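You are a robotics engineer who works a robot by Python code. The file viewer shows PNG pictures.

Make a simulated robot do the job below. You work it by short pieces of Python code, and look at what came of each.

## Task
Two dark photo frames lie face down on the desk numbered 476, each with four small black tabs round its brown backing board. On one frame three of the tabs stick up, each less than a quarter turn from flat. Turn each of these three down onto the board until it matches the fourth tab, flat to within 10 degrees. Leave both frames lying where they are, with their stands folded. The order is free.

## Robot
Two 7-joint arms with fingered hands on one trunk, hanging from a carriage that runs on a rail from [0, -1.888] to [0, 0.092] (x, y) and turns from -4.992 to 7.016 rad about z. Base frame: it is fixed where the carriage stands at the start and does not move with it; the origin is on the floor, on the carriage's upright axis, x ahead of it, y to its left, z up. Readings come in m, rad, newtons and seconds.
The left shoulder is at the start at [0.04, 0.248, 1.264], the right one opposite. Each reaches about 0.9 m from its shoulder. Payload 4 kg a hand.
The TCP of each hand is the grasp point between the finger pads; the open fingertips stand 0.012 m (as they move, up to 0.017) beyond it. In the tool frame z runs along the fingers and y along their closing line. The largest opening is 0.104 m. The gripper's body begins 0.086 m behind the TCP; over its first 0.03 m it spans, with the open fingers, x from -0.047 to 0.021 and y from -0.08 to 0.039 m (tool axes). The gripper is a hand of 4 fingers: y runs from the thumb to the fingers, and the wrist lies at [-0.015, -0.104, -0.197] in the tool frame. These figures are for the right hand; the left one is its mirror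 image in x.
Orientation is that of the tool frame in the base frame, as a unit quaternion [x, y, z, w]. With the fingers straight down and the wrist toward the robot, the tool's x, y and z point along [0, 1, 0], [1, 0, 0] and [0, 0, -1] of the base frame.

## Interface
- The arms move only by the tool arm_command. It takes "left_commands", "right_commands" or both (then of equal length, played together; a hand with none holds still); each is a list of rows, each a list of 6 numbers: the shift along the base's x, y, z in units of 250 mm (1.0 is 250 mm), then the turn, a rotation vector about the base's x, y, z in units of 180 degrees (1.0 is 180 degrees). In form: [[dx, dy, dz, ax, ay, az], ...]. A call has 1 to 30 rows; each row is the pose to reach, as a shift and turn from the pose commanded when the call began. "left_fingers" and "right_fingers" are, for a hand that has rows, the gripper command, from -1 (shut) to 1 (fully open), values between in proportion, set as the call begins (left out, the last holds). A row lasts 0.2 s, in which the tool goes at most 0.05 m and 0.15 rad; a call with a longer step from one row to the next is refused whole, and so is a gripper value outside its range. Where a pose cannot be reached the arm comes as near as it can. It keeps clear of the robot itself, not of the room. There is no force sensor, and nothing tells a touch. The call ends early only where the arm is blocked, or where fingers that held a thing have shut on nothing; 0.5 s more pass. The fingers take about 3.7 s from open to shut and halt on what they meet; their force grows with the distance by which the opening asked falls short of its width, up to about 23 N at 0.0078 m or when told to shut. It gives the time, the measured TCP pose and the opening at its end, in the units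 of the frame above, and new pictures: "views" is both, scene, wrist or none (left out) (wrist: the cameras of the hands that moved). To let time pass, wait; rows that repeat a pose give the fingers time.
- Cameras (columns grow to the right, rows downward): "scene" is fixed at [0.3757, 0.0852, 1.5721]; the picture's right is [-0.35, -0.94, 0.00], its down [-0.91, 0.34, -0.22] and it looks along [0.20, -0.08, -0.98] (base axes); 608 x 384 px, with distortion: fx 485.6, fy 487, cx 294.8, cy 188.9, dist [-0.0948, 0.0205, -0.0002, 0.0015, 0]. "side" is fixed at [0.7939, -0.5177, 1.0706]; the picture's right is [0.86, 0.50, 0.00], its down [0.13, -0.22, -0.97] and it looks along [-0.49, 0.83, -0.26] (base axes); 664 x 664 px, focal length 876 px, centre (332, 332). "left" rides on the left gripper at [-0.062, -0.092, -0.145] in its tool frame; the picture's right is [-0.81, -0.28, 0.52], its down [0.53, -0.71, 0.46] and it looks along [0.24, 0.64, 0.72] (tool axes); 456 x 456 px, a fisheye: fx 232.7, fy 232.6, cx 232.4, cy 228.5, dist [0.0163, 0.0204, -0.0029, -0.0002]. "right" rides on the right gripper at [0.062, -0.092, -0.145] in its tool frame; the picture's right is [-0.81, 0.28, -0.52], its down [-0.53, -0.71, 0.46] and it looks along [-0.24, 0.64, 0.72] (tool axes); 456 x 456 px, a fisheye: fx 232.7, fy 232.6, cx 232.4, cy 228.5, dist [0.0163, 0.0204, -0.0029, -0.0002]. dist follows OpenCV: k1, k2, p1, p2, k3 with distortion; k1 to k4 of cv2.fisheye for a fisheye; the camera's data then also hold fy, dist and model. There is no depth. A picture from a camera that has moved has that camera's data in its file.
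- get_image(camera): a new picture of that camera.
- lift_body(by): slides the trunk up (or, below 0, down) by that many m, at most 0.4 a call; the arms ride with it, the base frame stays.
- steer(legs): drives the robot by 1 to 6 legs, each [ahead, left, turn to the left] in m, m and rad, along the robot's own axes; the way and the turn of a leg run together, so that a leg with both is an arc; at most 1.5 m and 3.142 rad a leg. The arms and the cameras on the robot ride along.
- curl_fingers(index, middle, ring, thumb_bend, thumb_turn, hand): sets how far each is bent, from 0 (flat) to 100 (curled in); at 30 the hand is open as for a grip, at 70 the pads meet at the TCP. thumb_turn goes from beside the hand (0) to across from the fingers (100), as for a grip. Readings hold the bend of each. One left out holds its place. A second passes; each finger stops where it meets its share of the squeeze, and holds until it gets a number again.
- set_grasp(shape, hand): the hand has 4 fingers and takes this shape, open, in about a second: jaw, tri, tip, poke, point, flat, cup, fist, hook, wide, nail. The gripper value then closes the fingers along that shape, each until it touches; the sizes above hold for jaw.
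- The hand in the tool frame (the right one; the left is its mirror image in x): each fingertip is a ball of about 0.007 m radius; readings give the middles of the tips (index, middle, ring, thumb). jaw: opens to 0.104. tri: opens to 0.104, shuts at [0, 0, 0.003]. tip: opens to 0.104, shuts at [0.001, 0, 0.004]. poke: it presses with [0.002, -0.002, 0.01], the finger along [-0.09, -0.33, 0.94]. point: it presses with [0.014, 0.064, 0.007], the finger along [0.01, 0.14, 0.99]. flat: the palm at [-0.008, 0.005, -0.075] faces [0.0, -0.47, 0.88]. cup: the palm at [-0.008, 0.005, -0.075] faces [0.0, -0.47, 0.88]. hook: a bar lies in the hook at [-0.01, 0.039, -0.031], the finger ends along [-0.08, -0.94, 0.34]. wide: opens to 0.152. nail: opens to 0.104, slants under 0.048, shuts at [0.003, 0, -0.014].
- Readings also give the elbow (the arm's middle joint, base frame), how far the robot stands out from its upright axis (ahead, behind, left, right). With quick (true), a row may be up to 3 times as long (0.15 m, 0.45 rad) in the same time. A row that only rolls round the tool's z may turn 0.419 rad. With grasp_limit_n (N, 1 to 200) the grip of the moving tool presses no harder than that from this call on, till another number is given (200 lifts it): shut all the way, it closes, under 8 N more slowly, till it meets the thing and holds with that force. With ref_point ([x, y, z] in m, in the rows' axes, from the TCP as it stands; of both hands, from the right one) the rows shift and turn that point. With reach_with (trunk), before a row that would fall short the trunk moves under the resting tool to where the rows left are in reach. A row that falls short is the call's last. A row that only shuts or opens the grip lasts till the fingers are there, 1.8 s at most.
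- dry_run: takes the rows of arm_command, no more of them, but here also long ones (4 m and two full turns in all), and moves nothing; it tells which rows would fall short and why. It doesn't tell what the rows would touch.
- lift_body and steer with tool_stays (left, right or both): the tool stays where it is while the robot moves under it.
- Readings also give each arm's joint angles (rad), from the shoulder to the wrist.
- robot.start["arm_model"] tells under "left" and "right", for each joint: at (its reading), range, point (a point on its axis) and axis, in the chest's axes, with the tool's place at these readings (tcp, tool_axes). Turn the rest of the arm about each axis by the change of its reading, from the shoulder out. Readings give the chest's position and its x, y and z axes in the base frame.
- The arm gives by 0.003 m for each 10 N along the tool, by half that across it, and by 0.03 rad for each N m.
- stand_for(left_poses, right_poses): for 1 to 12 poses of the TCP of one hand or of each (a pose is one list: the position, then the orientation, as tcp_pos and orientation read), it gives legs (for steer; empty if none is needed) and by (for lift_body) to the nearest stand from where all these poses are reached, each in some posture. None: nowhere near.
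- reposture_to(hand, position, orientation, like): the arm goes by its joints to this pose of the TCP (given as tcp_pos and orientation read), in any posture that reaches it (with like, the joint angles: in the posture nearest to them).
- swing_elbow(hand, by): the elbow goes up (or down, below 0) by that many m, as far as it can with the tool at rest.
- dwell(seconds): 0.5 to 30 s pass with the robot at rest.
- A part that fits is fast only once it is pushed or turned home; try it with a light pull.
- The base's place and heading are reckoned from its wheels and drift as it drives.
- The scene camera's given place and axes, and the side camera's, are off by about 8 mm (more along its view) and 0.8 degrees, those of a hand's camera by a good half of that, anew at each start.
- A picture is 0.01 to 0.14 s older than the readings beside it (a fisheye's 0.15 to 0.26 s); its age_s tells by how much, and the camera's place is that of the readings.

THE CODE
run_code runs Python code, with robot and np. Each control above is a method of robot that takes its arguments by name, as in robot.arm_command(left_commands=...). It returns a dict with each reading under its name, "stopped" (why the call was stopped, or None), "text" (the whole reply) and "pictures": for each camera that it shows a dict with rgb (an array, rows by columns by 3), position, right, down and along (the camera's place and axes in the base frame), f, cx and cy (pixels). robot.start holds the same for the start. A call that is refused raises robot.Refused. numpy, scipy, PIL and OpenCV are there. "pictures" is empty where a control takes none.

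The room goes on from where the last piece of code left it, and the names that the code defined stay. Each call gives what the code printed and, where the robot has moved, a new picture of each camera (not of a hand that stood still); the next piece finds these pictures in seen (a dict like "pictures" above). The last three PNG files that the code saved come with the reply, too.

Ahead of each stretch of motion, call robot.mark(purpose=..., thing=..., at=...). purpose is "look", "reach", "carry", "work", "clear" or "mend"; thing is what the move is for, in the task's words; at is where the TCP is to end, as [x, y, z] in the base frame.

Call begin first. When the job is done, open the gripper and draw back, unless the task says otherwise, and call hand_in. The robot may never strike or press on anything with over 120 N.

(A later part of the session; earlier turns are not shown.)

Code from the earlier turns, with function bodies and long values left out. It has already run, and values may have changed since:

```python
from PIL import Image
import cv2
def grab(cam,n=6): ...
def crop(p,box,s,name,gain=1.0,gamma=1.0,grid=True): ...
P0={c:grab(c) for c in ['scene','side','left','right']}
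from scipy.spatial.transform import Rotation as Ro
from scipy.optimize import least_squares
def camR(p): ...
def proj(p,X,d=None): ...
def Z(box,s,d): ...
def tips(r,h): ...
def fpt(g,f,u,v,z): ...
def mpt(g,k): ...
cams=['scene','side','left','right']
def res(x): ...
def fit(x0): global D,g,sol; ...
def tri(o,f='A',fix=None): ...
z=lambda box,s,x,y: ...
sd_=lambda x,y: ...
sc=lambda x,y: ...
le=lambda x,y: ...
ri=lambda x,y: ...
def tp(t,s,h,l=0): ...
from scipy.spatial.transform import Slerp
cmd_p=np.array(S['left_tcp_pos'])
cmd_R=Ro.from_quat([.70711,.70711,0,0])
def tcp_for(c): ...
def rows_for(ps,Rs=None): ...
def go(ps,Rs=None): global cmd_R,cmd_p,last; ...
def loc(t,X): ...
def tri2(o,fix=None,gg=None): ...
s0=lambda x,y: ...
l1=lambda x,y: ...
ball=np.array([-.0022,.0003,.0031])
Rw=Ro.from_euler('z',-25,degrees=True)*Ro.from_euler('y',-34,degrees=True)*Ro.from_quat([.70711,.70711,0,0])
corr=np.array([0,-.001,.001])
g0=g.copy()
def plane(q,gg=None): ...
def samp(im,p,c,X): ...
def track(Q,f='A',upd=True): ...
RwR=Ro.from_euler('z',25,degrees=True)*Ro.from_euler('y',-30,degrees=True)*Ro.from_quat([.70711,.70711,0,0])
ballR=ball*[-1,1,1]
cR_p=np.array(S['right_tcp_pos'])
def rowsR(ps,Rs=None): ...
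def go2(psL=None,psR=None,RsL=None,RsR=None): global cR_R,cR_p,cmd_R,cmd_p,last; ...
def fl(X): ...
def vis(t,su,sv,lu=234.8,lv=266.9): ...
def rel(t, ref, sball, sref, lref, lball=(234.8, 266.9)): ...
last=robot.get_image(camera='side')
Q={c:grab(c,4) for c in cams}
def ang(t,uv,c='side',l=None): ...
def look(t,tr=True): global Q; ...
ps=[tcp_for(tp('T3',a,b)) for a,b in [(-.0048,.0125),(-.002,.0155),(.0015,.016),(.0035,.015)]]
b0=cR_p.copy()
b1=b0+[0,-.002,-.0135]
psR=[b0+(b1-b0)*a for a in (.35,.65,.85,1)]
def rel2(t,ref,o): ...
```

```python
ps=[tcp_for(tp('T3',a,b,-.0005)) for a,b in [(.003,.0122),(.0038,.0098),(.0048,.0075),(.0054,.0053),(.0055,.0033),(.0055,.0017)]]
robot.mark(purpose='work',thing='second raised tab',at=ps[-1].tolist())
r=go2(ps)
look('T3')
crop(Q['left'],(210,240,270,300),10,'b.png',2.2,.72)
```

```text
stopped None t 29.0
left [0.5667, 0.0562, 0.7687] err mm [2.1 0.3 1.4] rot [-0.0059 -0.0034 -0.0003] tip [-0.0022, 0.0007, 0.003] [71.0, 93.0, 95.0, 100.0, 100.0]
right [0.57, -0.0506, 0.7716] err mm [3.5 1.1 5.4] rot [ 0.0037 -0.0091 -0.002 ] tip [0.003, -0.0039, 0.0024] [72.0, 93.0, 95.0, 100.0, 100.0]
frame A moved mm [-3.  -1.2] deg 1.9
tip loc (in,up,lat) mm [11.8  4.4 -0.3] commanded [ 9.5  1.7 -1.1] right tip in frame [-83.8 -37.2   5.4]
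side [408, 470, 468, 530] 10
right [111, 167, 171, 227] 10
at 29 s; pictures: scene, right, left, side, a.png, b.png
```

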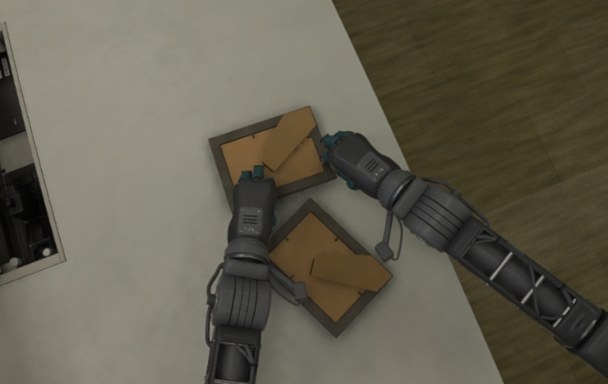

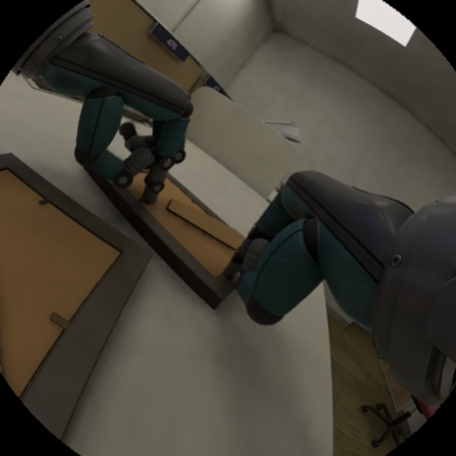

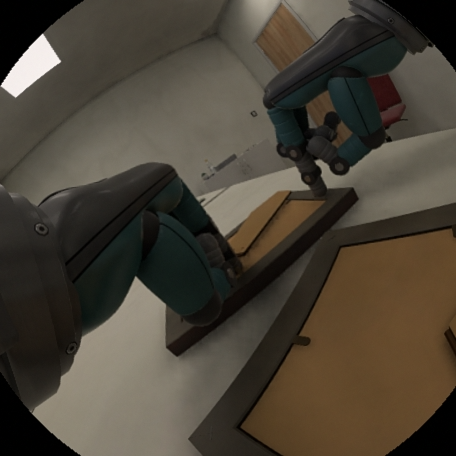

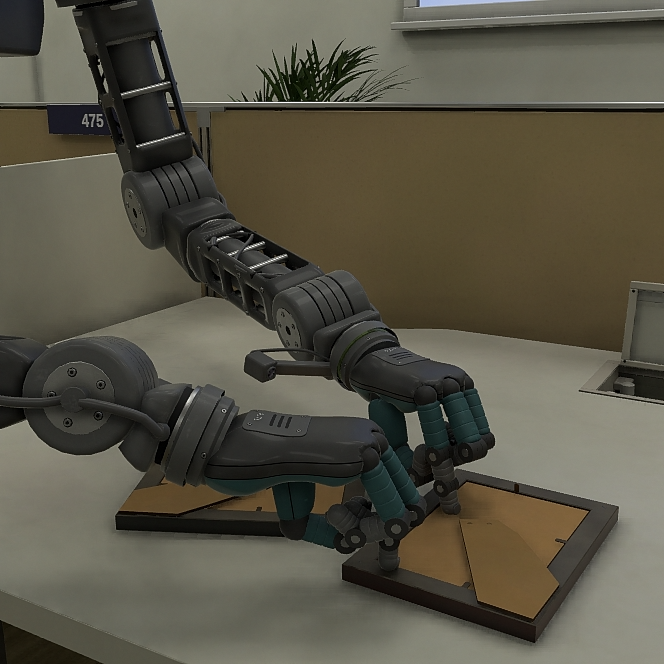

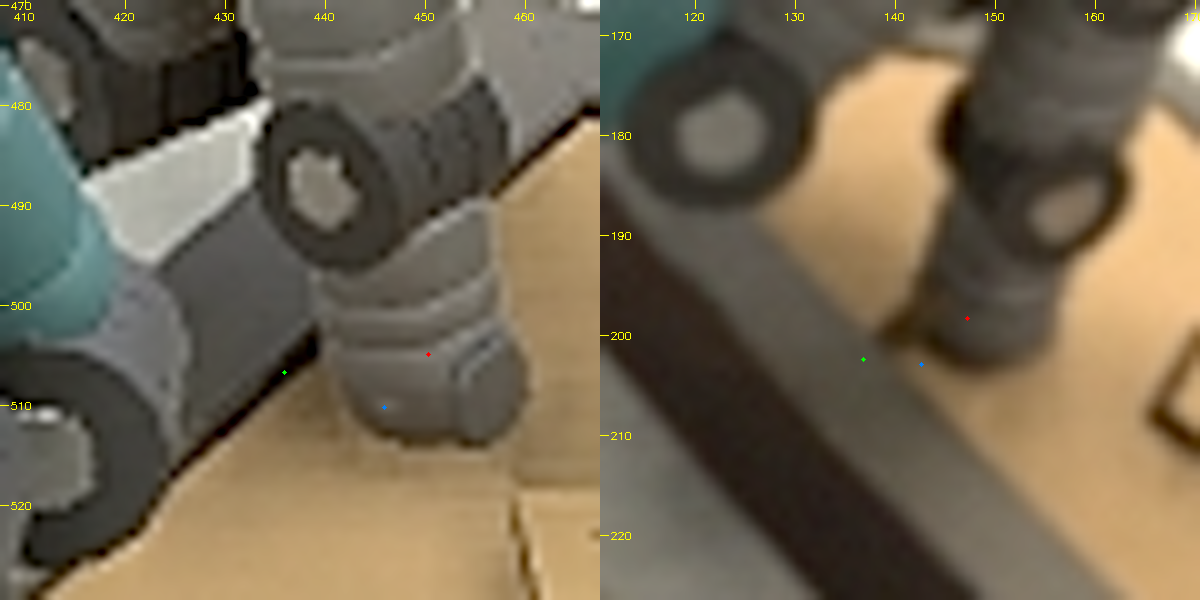

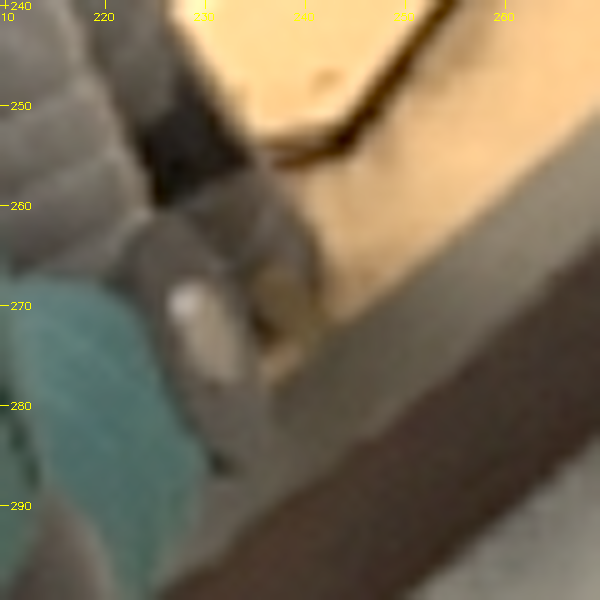

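```python
Q={c:grab(c,2) for c in cams}; track(Q)
ps=[tcp_for(tp('T3',a,b,-.0005)) for a,b in [(.0115,.008),(.0095,.0145),(.004,.0165),(-.0005,.015)]]
robot.mark(purpose='mend',thing='second raised tab',at=ps[-1].tolist())
r=go2(ps)
look('T3')
crop(Q['left'],(210,240,270,300),10,'b.png',2.2,.72)
```

```text
frame A moved mm [-3.3 -1.2] deg 1.87
stopped None t 31.1
left [0.5538, 0.0575, 0.7786] err mm [-0.5  1.8 -2. ] rot [-0.0008  0.0028  0.0021] tip [-0.0038, 0.0005, 0.0022] [71.0, 93.0, 95.0, 100.0, 100.0]
right [0.5684, -0.0495, 0.7728] err mm [1.9 2.2 6.6] rot [ 0.0037 -0.0091 -0.002 ] tip [0.0048, -0.006, 0.0015] [73.0, 93.0, 95.0, 100.0, 100.0]
frame A moved mm [-3.6 -1.5] deg 1.91
tip loc (in,up,lat) mm [-1.7 14.9 -0.2] commanded [-0.3 15.  -0.8] right tip in frame [-81.9 -41.1   6.3]
side [407, 470, 467, 530] 10
right [112, 168, 172, 228] 10
at 31 s; pictures: scene, left, side, a.png, b.png
```

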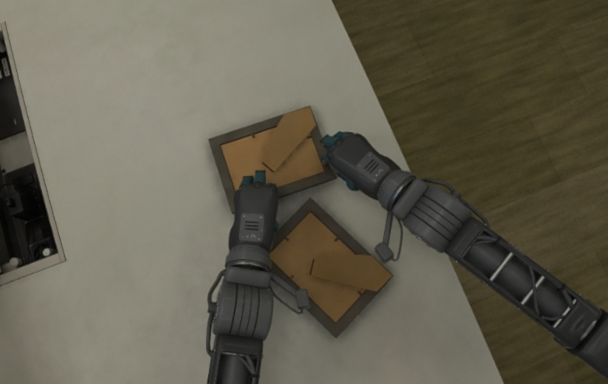

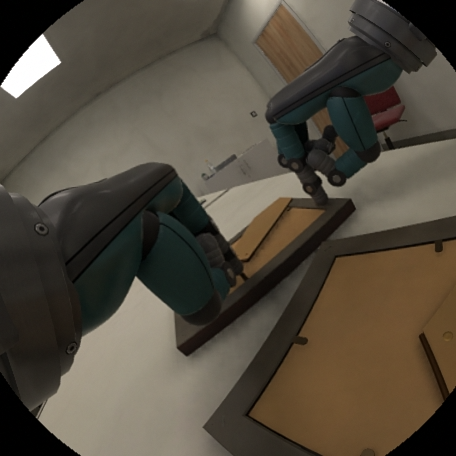

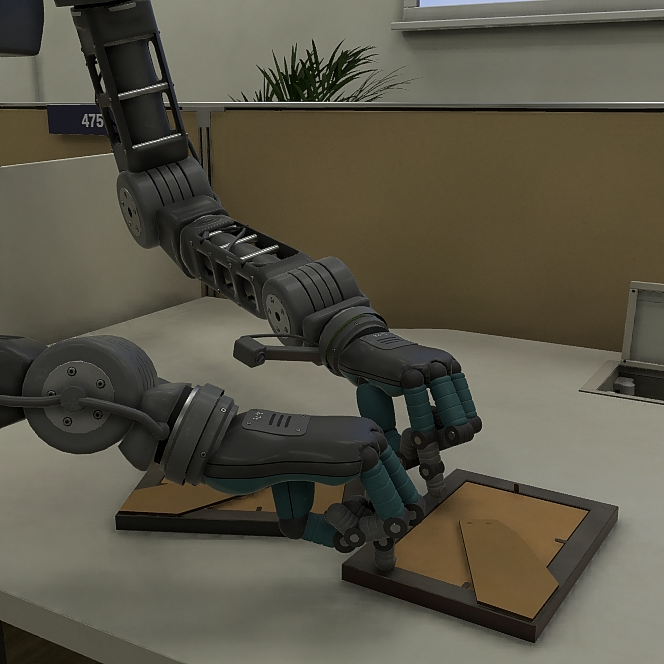

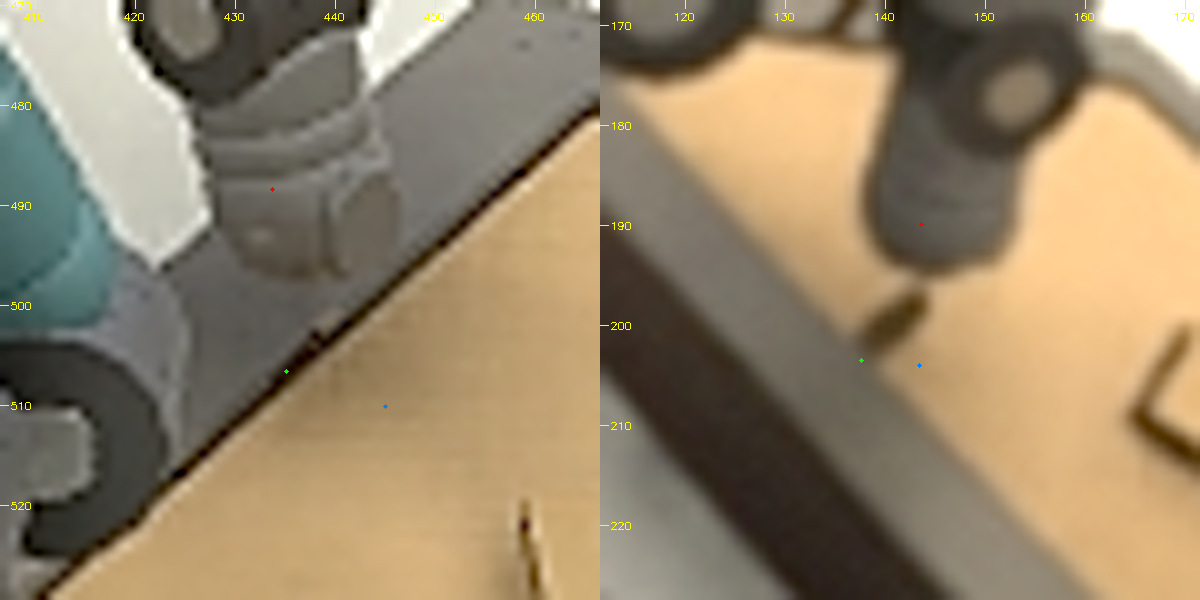

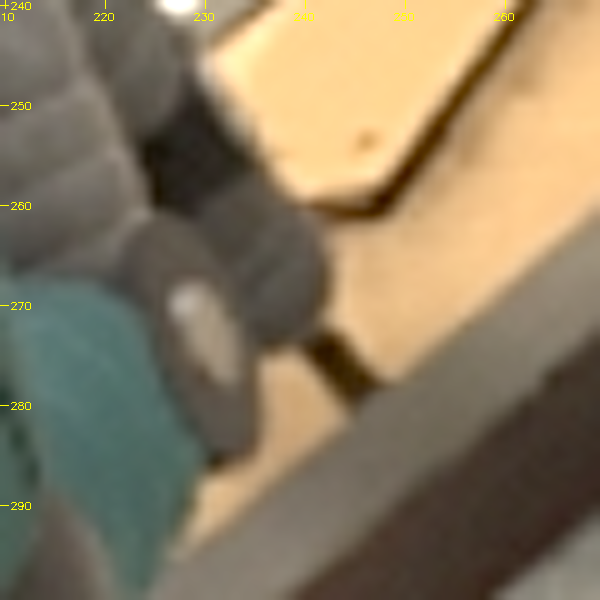

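```python
rel2('T3',(.0043,.0059,0),{'side':((292,193),(322,329)),'right':((338,197),(321,293))})
ps=[tcp_for(tp('T3',a,b,-.0005)) for a,b in [(0,.0122),(.0008,.010),(.002,.008),(.003,.0065)]]
robot.mark(purpose='work',thing='second raised tab',at=ps[-1].tolist())
r=go2(ps)
look('T3')
crop(Q['left'],(210,240,270,300),10,'b.png',2.2,.72)
```

```text
ball [ 0.8 15.8 -1.2] [-0.1  0.2  0.  -0.2] commanded [-0.3 15.  -0.8]
stopped None t 32.4
left [0.5566, 0.0553, 0.7728] err mm [-0.9 -0.   0.7] rot [-0.0053 -0.0008 -0.0005] tip [-0.0023, 0.0003, 0.0034] [71.0, 93.0, 95.0, 100.0, 100.0]
right [0.5682, -0.0494, 0.7728] err mm [1.7 2.3 6.6] rot [ 0.0037 -0.0091 -0.002 ] tip [0.0048, -0.006, 0.0015] [73.0, 93.0, 95.0, 100.0, 100.0]
frame A moved mm [-3.5 -1.5] deg 1.85
tip loc (in,up,lat) mm [2.1 8.  0.7] commanded [ 2.9  6.5 -0.5] right tip in frame [-81.8 -41.3   6.3]
side [407, 470, 467, 530] 10
right [112, 168, 172, 228] 10
at 33 s; pictures: scene, left, side, a.png, b.png
```

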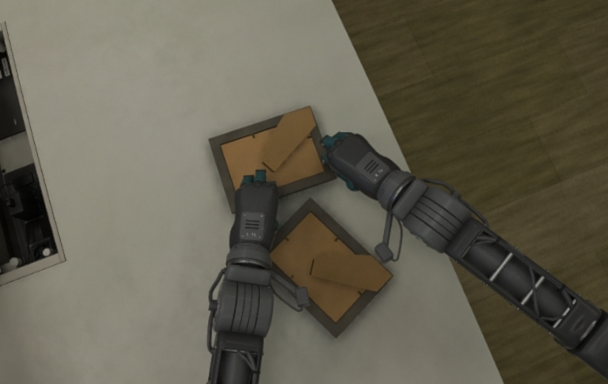

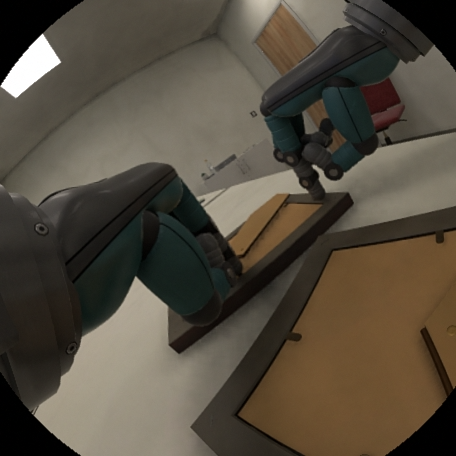

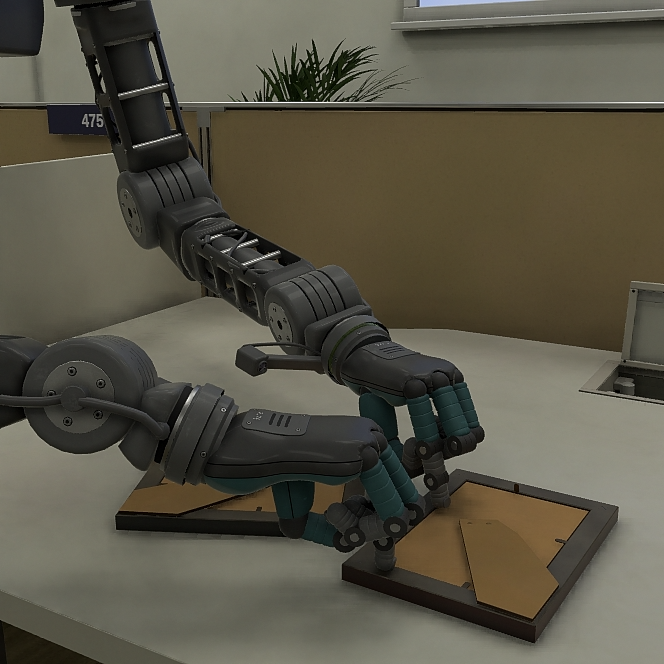

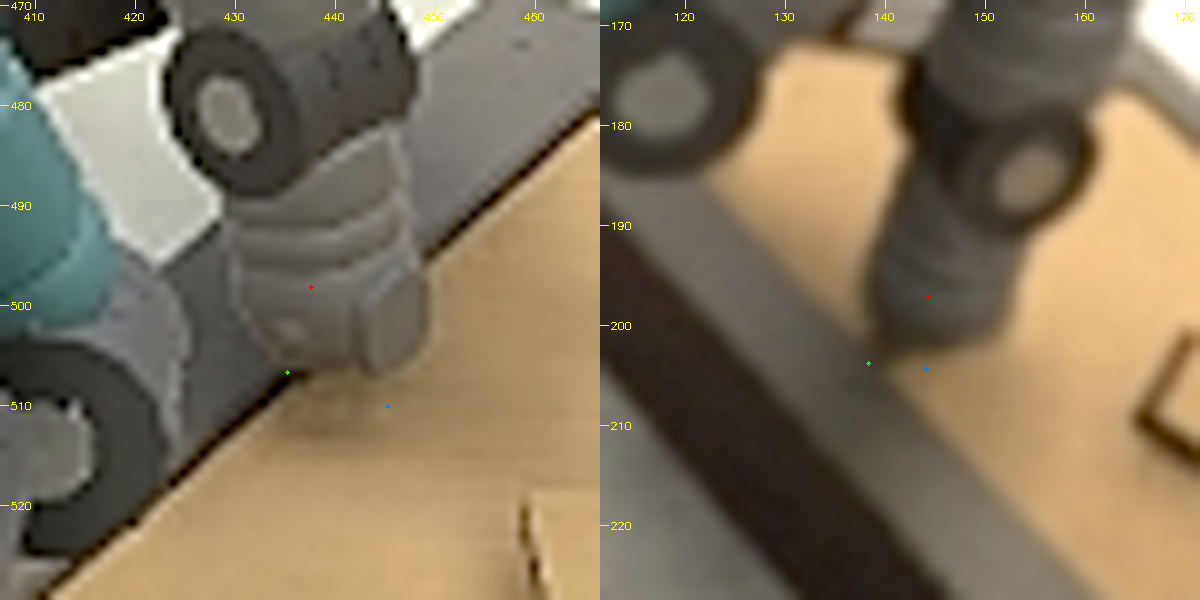

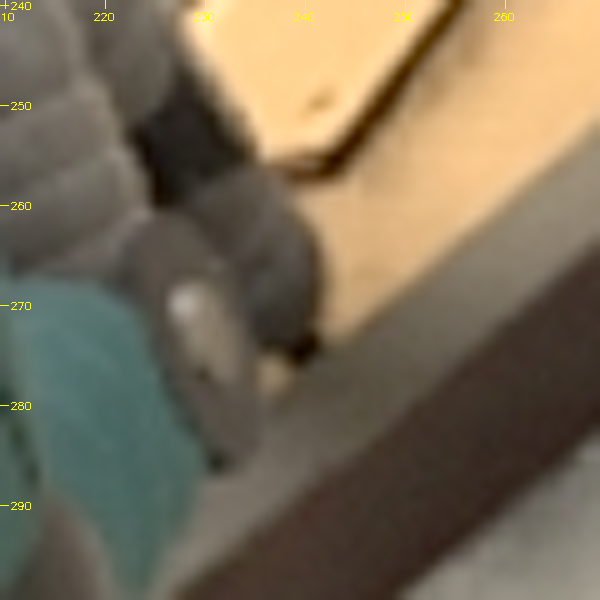

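```python
ps=[tcp_for(tp('T3',a,b,-.0005)) for a,b in [(.0044,.005),(.0054,.0035),(.0056,.002)]]
robot.mark(purpose='work',thing='second raised tab',at=ps[-1].tolist())
r=go2(ps)
look('T3')
crop(Q['left'],(210,240,270,300),10,'b.png',2.2,.72)
```

```text
stopped None t 34.5
left [0.5599, 0.0542, 0.7692] err mm [-0.3 -1.   1.6] rot [-0.0053 -0.0008 -0.0005] tip [-0.0028, 0.0006, 0.0035] [71.0, 93.0, 95.0, 100.0, 100.0]
right [0.5683, -0.0493, 0.7728] err mm [1.8 2.4 6.6] rot [ 0.0037 -0.0091 -0.002 ] tip [0.0039, -0.0051, -0.0006] [73.0, 93.0, 95.0, 100.0, 100.0]
frame A moved mm [-3.5 -1.5] deg 1.84
tip loc (in,up,lat) mm [5.6 4.5 2.3] commanded [ 5.6  2.  -0.5] right tip in frame [-82.6 -41.    8.5]
side [407, 470, 467, 530] 10
right [112, 168, 172, 228] 10
at 35 s; pictures: scene, left, side, a.png, b.png
```

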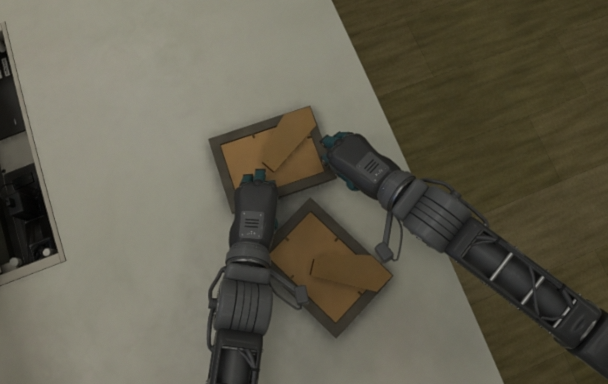

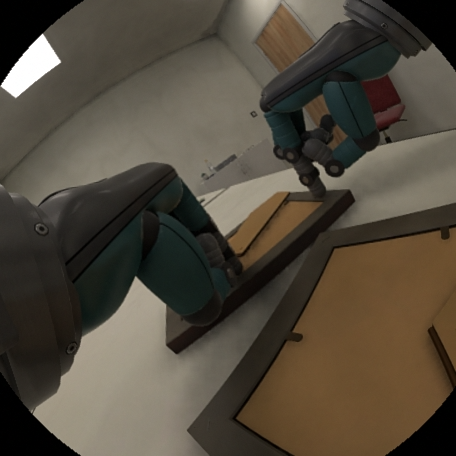

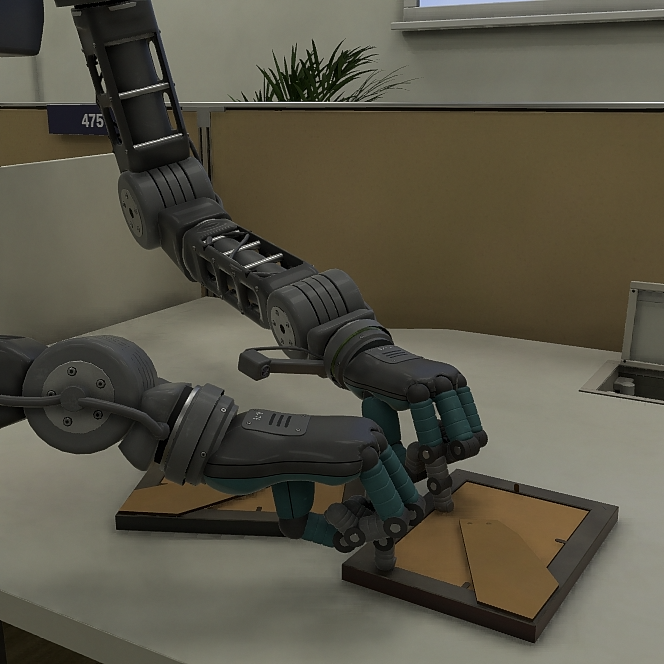

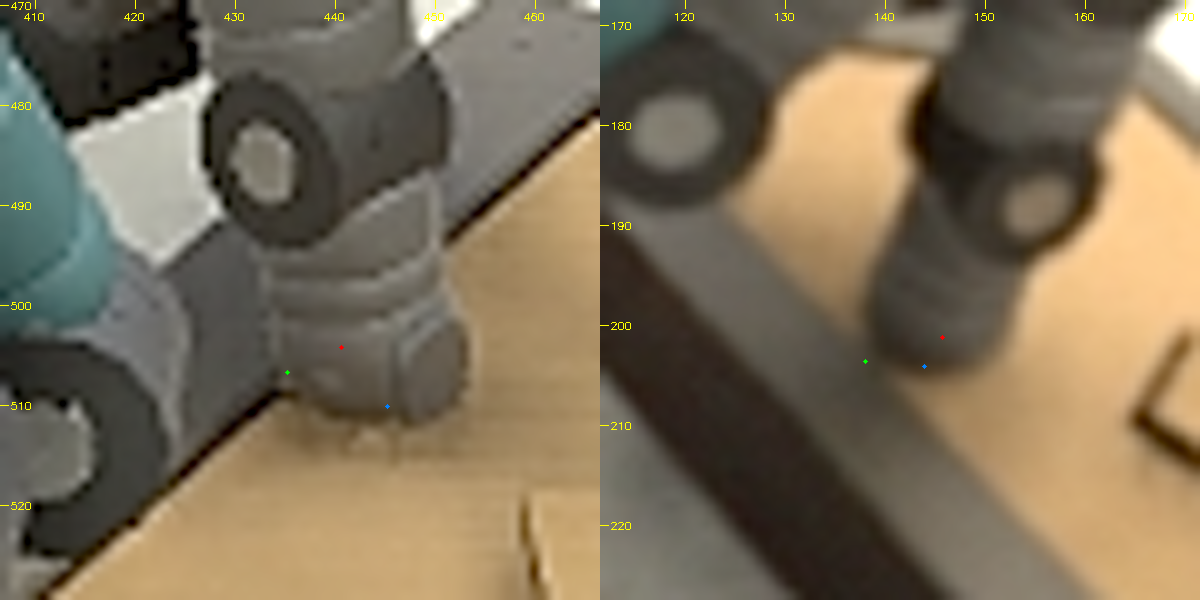

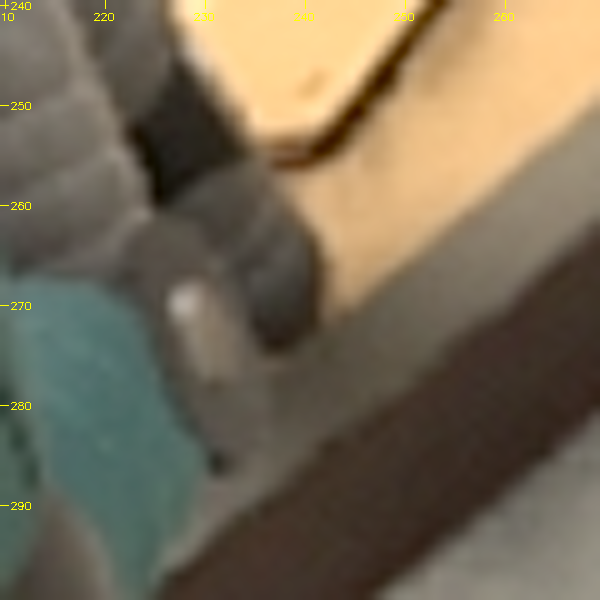

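```python
Rw0=Rw
Rw=Ro.from_euler('z',-65,degrees=True)*Ro.from_euler('y',-34,degrees=True)*Ro.from_quat([.70711,.70711,0,0])
A=tp('T3',.0056,.019); B=tp('T2',-.0045,.023)
cs=[tp('T3',.0056,.009),A+(B-A)*.03]+[A+(B-A)*a+[0,0,.006*np.sin(np.pi*a)] for a in (.15,.35,.57,.78,.94)]+[tp('T2',-.0045,.021),tp('T2',-.004,.0165)]
sl=Slerp([0,1],Ro.concatenate([cmd_R,Rw])); Rs=[sl(a) for a in (0,.04,.18,.37,.56,.75,.9,.98,1)]
ps=[c+corr-R.apply(ball) for c,R in zip(cs,Rs)]
print(robot.dry_run(left_commands=rows_for(ps+[tcp_for(tp('T2',.006,.002))],Rs+[Rw]))['text'])
def onplane(c,uv,zz):
    return least_squares(lambda x:proj(P0[c],[x[0],x[1],zz],D[c])[0]-uv,[.5,.2]).x
print(onplane('scene',(64,261),.75),onplane('scene',(5,22),.75),onplane('side',(580,390),.75),onplane('side',(622,362),.75))
print('wrist',ps[-1]+Rw.apply([.015,-.104,-.197]))
```

```text
every row is in reach
left fingertips at the last pose, as now bent (base frame): [[0.601, 0.103, 0.765], [0.598, 0.136, 0.804], [0.609, 0.15, 0.808], [0.586, 0.127, 0.799]]
[0.5683909  0.42480765] [1.05554383 0.42063359] [0.56910765 0.42296024] [0.58554768 0.55545517]
wrist [0.53280533 0.29991696 0.88725226]
at 35 s; pictures: scene, side
```

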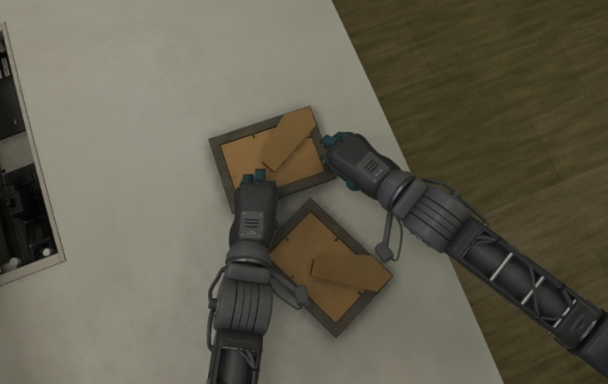

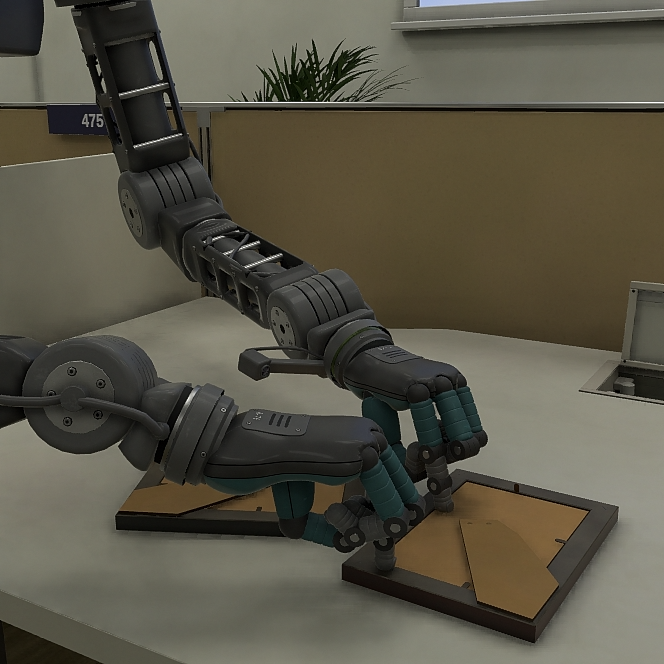

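```python
robot.mark(purpose='reach',thing='third raised tab',at=ps[-1].tolist())
r=go2(ps,None,Rs); print(r['left_elbow'])
look('T2')
a=crop(Q['side'],(420,490,460,530),15,None,1.8,.72); b=crop(Q['right'],(122,184,162,224),15,None,2.2,.72)
Image.fromarray(np.hstack([a,b])).save('c.png')
crop(Q['left'],(210,240,270,300),10,'b.png',2.2,.72)
```

```text
stopped None t 36.9
left [0.6026, 0.1164, 0.7816] err mm [ 0.4  0.8 -0.5] rot [0.0025 0.0023 0.0036] tip [-0.0028, 0.0006, 0.0035] [71.0, 93.0, 95.0, 100.0, 100.0]
right [0.568, -0.0492, 0.7727] err mm [1.5 2.5 6.5] rot [ 0.0034 -0.006  -0.0034] tip [0.0034, -0.0061, -0.0009] [73.0, 93.0, 95.0, 100.0, 100.0]
[0.2826, 0.4031, 1.1133]
frame A moved mm [-3.6 -1. ] deg 1.74
tip loc (in,up,lat) mm [-2.6 16.8 -0.1] commanded [-3.4 16.5  0. ] right tip in frame [-84.  -41.8   8.2]
side [485, 455, 545, 515] 10
right [108, 139, 168, 199] 10
at 37 s; pictures: scene, left, side, a.png, c.png, b.png
```

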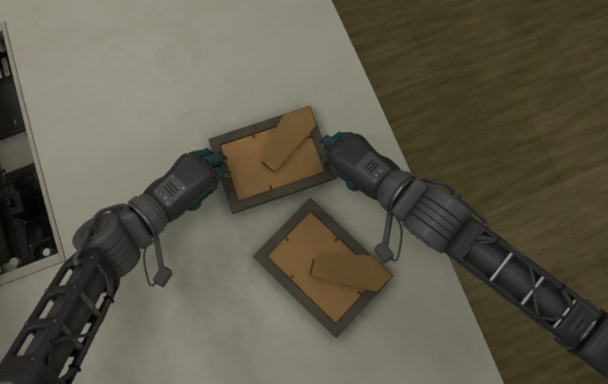

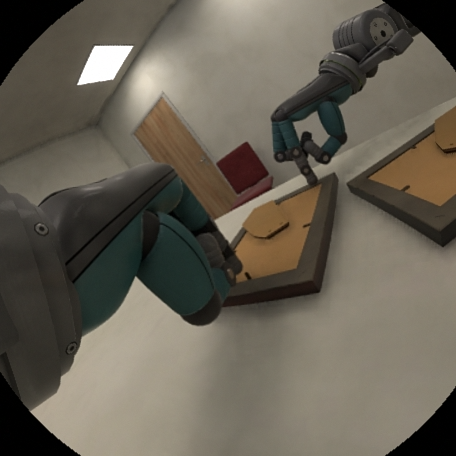

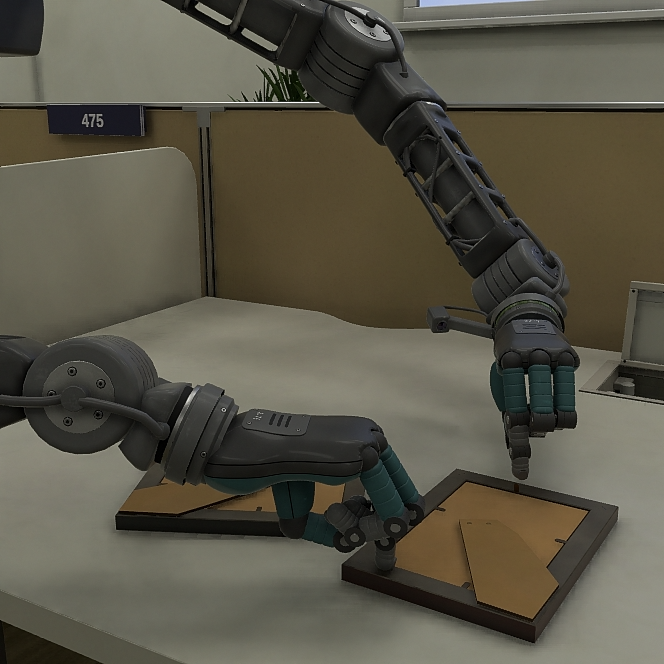

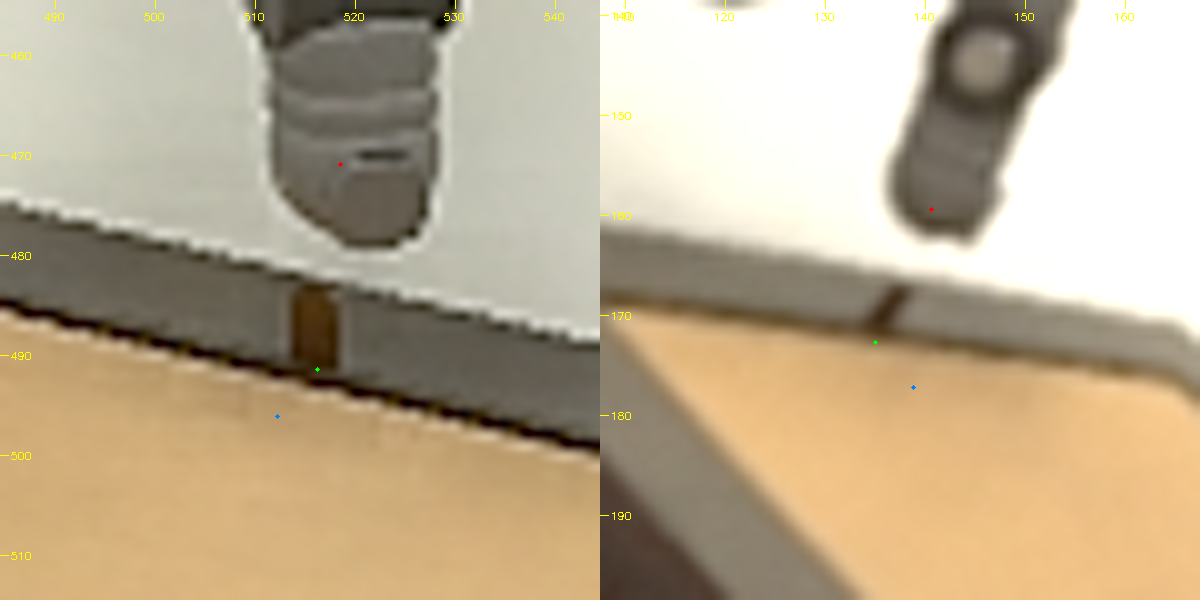

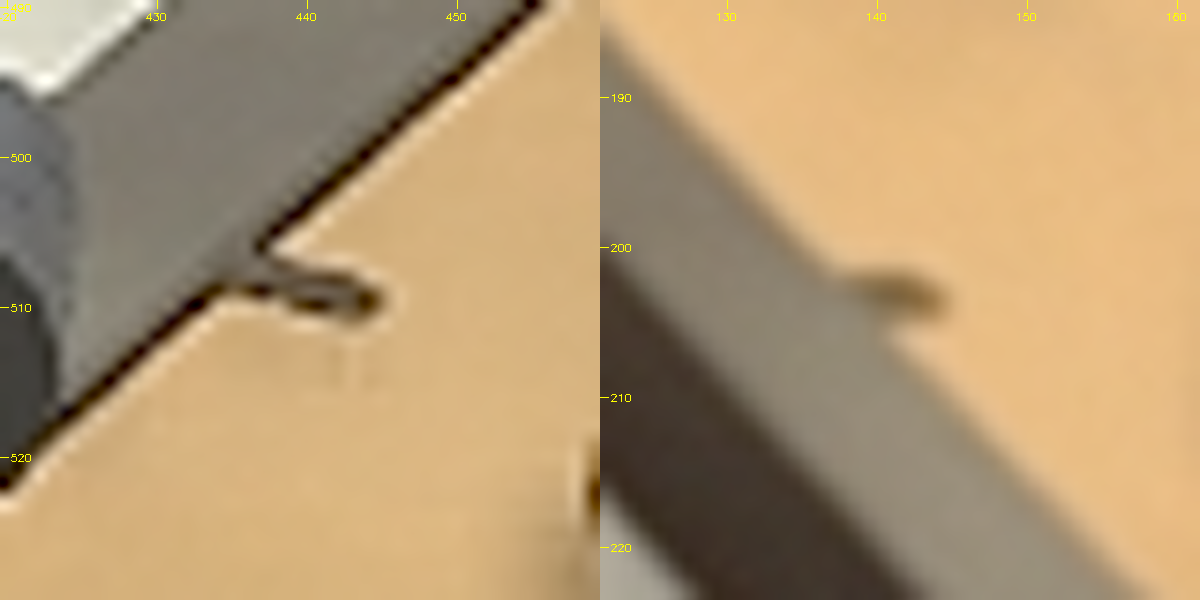

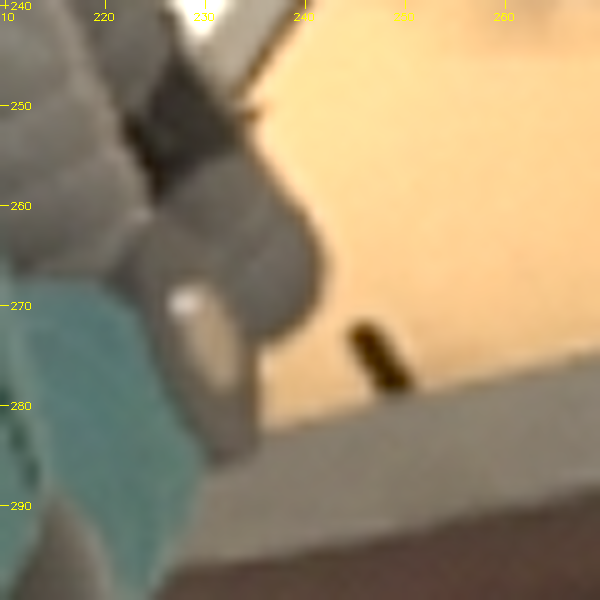

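```python
ang('T3',z((420,490),15,383,302))
rel2('T2',(.0008,.0075,0),{'side':((354,158),(314,286)),'right':((338,186),(302,287)),'left':((250,272),(362,325))})
print(tp('T2',0,0,1)-tp('T2',0,0,0))
```

```text
angle 0.5 len 0.0081
ball [-3.2 18.  -1.5] [ 0.3 -0.6 -0.4  0.9  0.1 -0.2] commanded [-3.4 16.5  0. ]
[-0.99929193  0.03762485  0.        ]
at 37 s; pictures: none, as the robot has not moved
```

```python
ps=[tcp_for(tp('T2',a,b,.0019)) for a,b in [(-.0037,.014),(-.0032,.0118),(-.0018,.0104),(0,.0092),(.0016,.008)]]
robot.mark(purpose='work',thing='third raised tab',at=ps[-1].tolist())
r=go2(ps)
look('T2')
crop(Q['left'],(210,240,270,300),10,'b.png',2.2,.72)
```

```text
stopped None t 38.4
left [0.6023, 0.1088, 0.7742] err mm [ 2.2 -1.8  0.6] rot [-0.0012 -0.0011  0.0025] tip [-0.0017, 0.0022, 0.0045] [70.0, 93.0, 95.0, 100.0, 100.0]
right [0.5687, -0.0497, 0.773] err mm [2.2 2.  6.8] rot [ 0.0034 -0.006  -0.0034] tip [0.004, -0.0066, 0.0003] [74.0, 93.0, 95.0, 100.0, 100.0]
frame A moved mm [-3.5 -1.5] deg 1.45
tip loc (in,up,lat) mm [ 5.8  9.5 -1.5] commanded [1.2 8.  2.4] right tip in frame [-83.6 -40.8   7.2]
side [486, 455, 546, 515] 10
right [108, 139, 168, 199] 10
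at 38 s; pictures: scene, left, side, a.png, b.png
```

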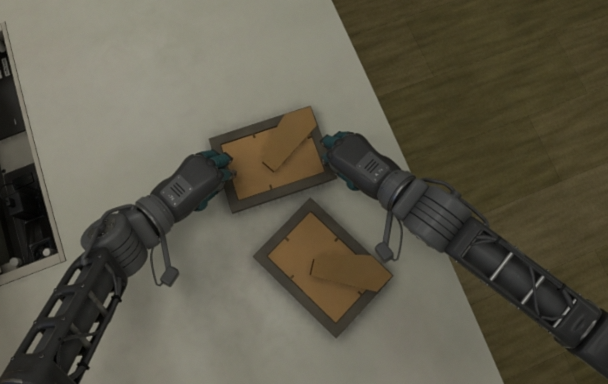

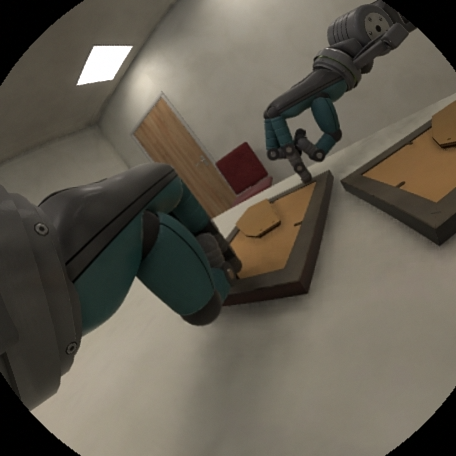

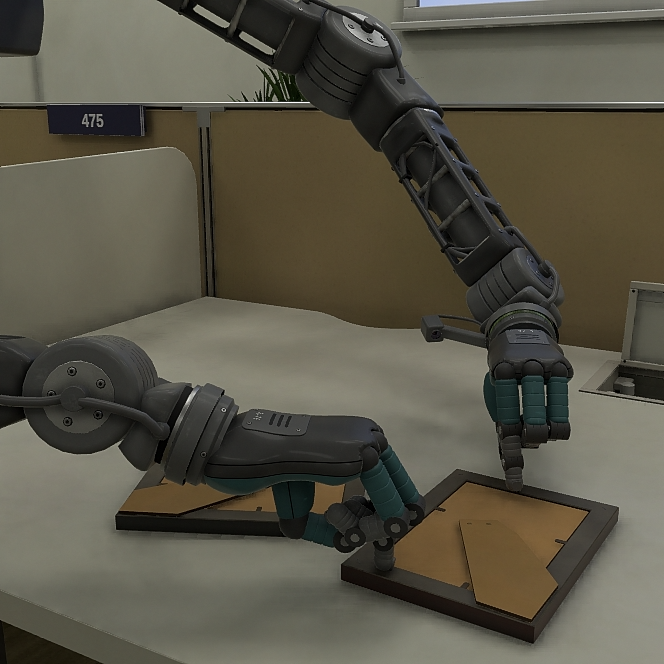

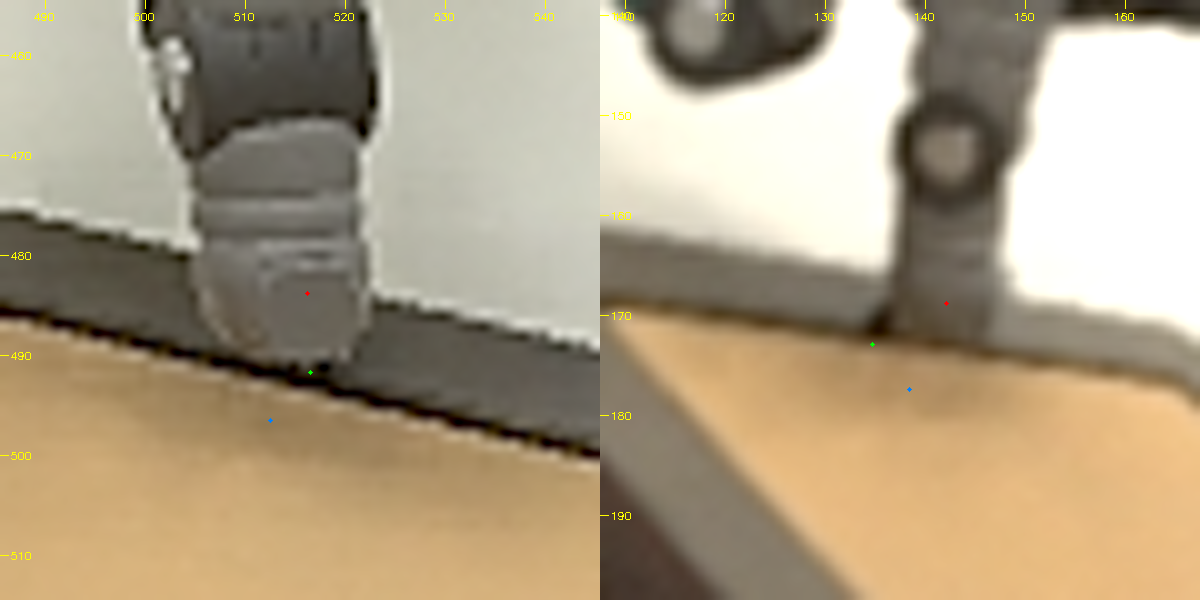

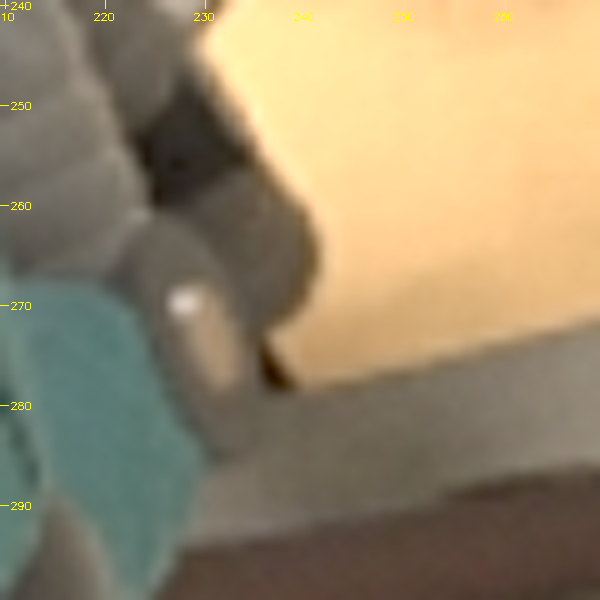

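```python
Q={c:grab(c,4) for c in cams}; track(Q)
out=[]
for c in ['left','right']:
    u,v=proj(Q[c],tp('T2',0.002,.004),D[c])[0].astype(int); box=(u-14,v-14,u+14,v+14); a=crop(Q[c],box,20,None,2.6,.72)
    b=(proj(Q[c],tp('T2',0,-.0007),D[c])[0]-box[:2]+.5)*20
    for th in (30,60,90):
        q=(proj(Q[c],tp('T2',.0085*np.cos(np.radians(th)),-.0007+.0085*np.sin(np.radians(th))),D[c])[0]-box[:2]+.5)*20
        cv2.line(a,tuple(int(k) for k in b),tuple(int(k) for k in q),(255,0,0) if th==90 else (0,255,0),1)
    out.append(a)
Image.fromarray(np.hstack(out)).save('a.png')
```

```text
frame A moved mm [-3.5 -1.5] deg 1.45
at 38 s; pictures: a.png
```

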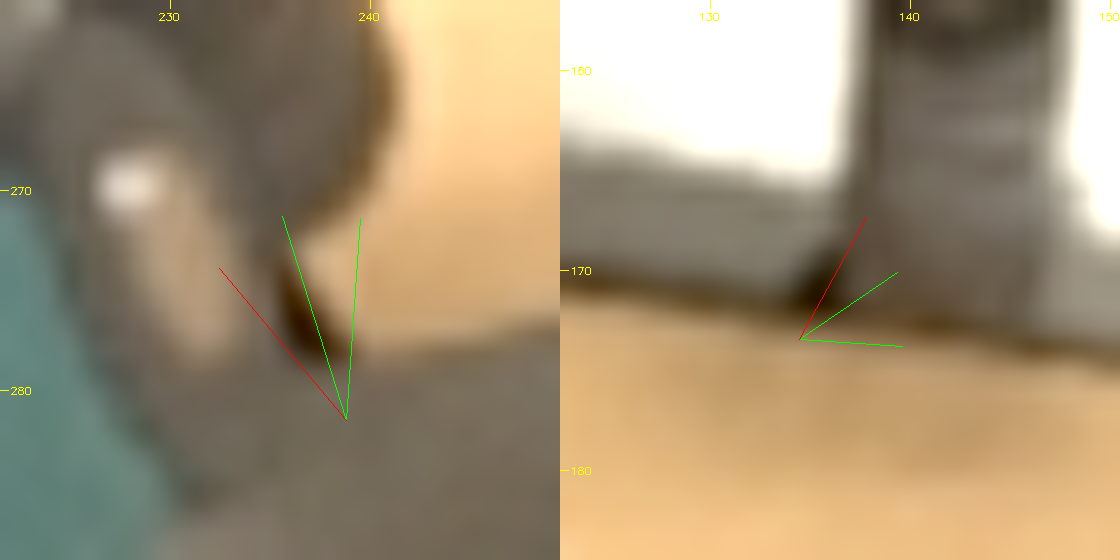

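```python
ps=[tcp_for(tp('T2',a,b,.0019)) for a,b in [(.003,.0125),(.001,.0175),(-.006,.018),(-.0105,.014),(-.011,.0085)]]
robot.mark(purpose='mend',thing='third raised tab',at=ps[-1].tolist())
r=go2(ps)
look('T2')
crop(Q['left'],(210,240,270,300),10,'b.png',2.2,.72)
```

```text
stopped None t 39.9
left [0.6005, 0.1226, 0.773] err mm [-0.6 -0.2 -1.1] rot [-0.0012 -0.0011  0.0025] tip [-0.0018, 0.0009, 0.004] [71.0, 93.0, 95.0, 100.0, 100.0]
right [0.5673, -0.0503, 0.7717] err mm [0.8 1.4 5.5] rot [ 0.0034 -0.006  -0.0034] tip [0.003, -0.0064, 0.0] [74.0, 93.0, 95.0, 100.0, 100.0]
frame A moved mm [-3.6 -1.5] deg 1.56
tip loc (in,up,lat) mm [-9.2  8.   1.4] commanded [-11.    8.5   1.6] right tip in frame [-85.  -41.7   6.3]
side [485, 455, 545, 515] 10
right [109, 139, 169, 199] 10
at 40 s; pictures: scene, left, side, a.png, b.png
```

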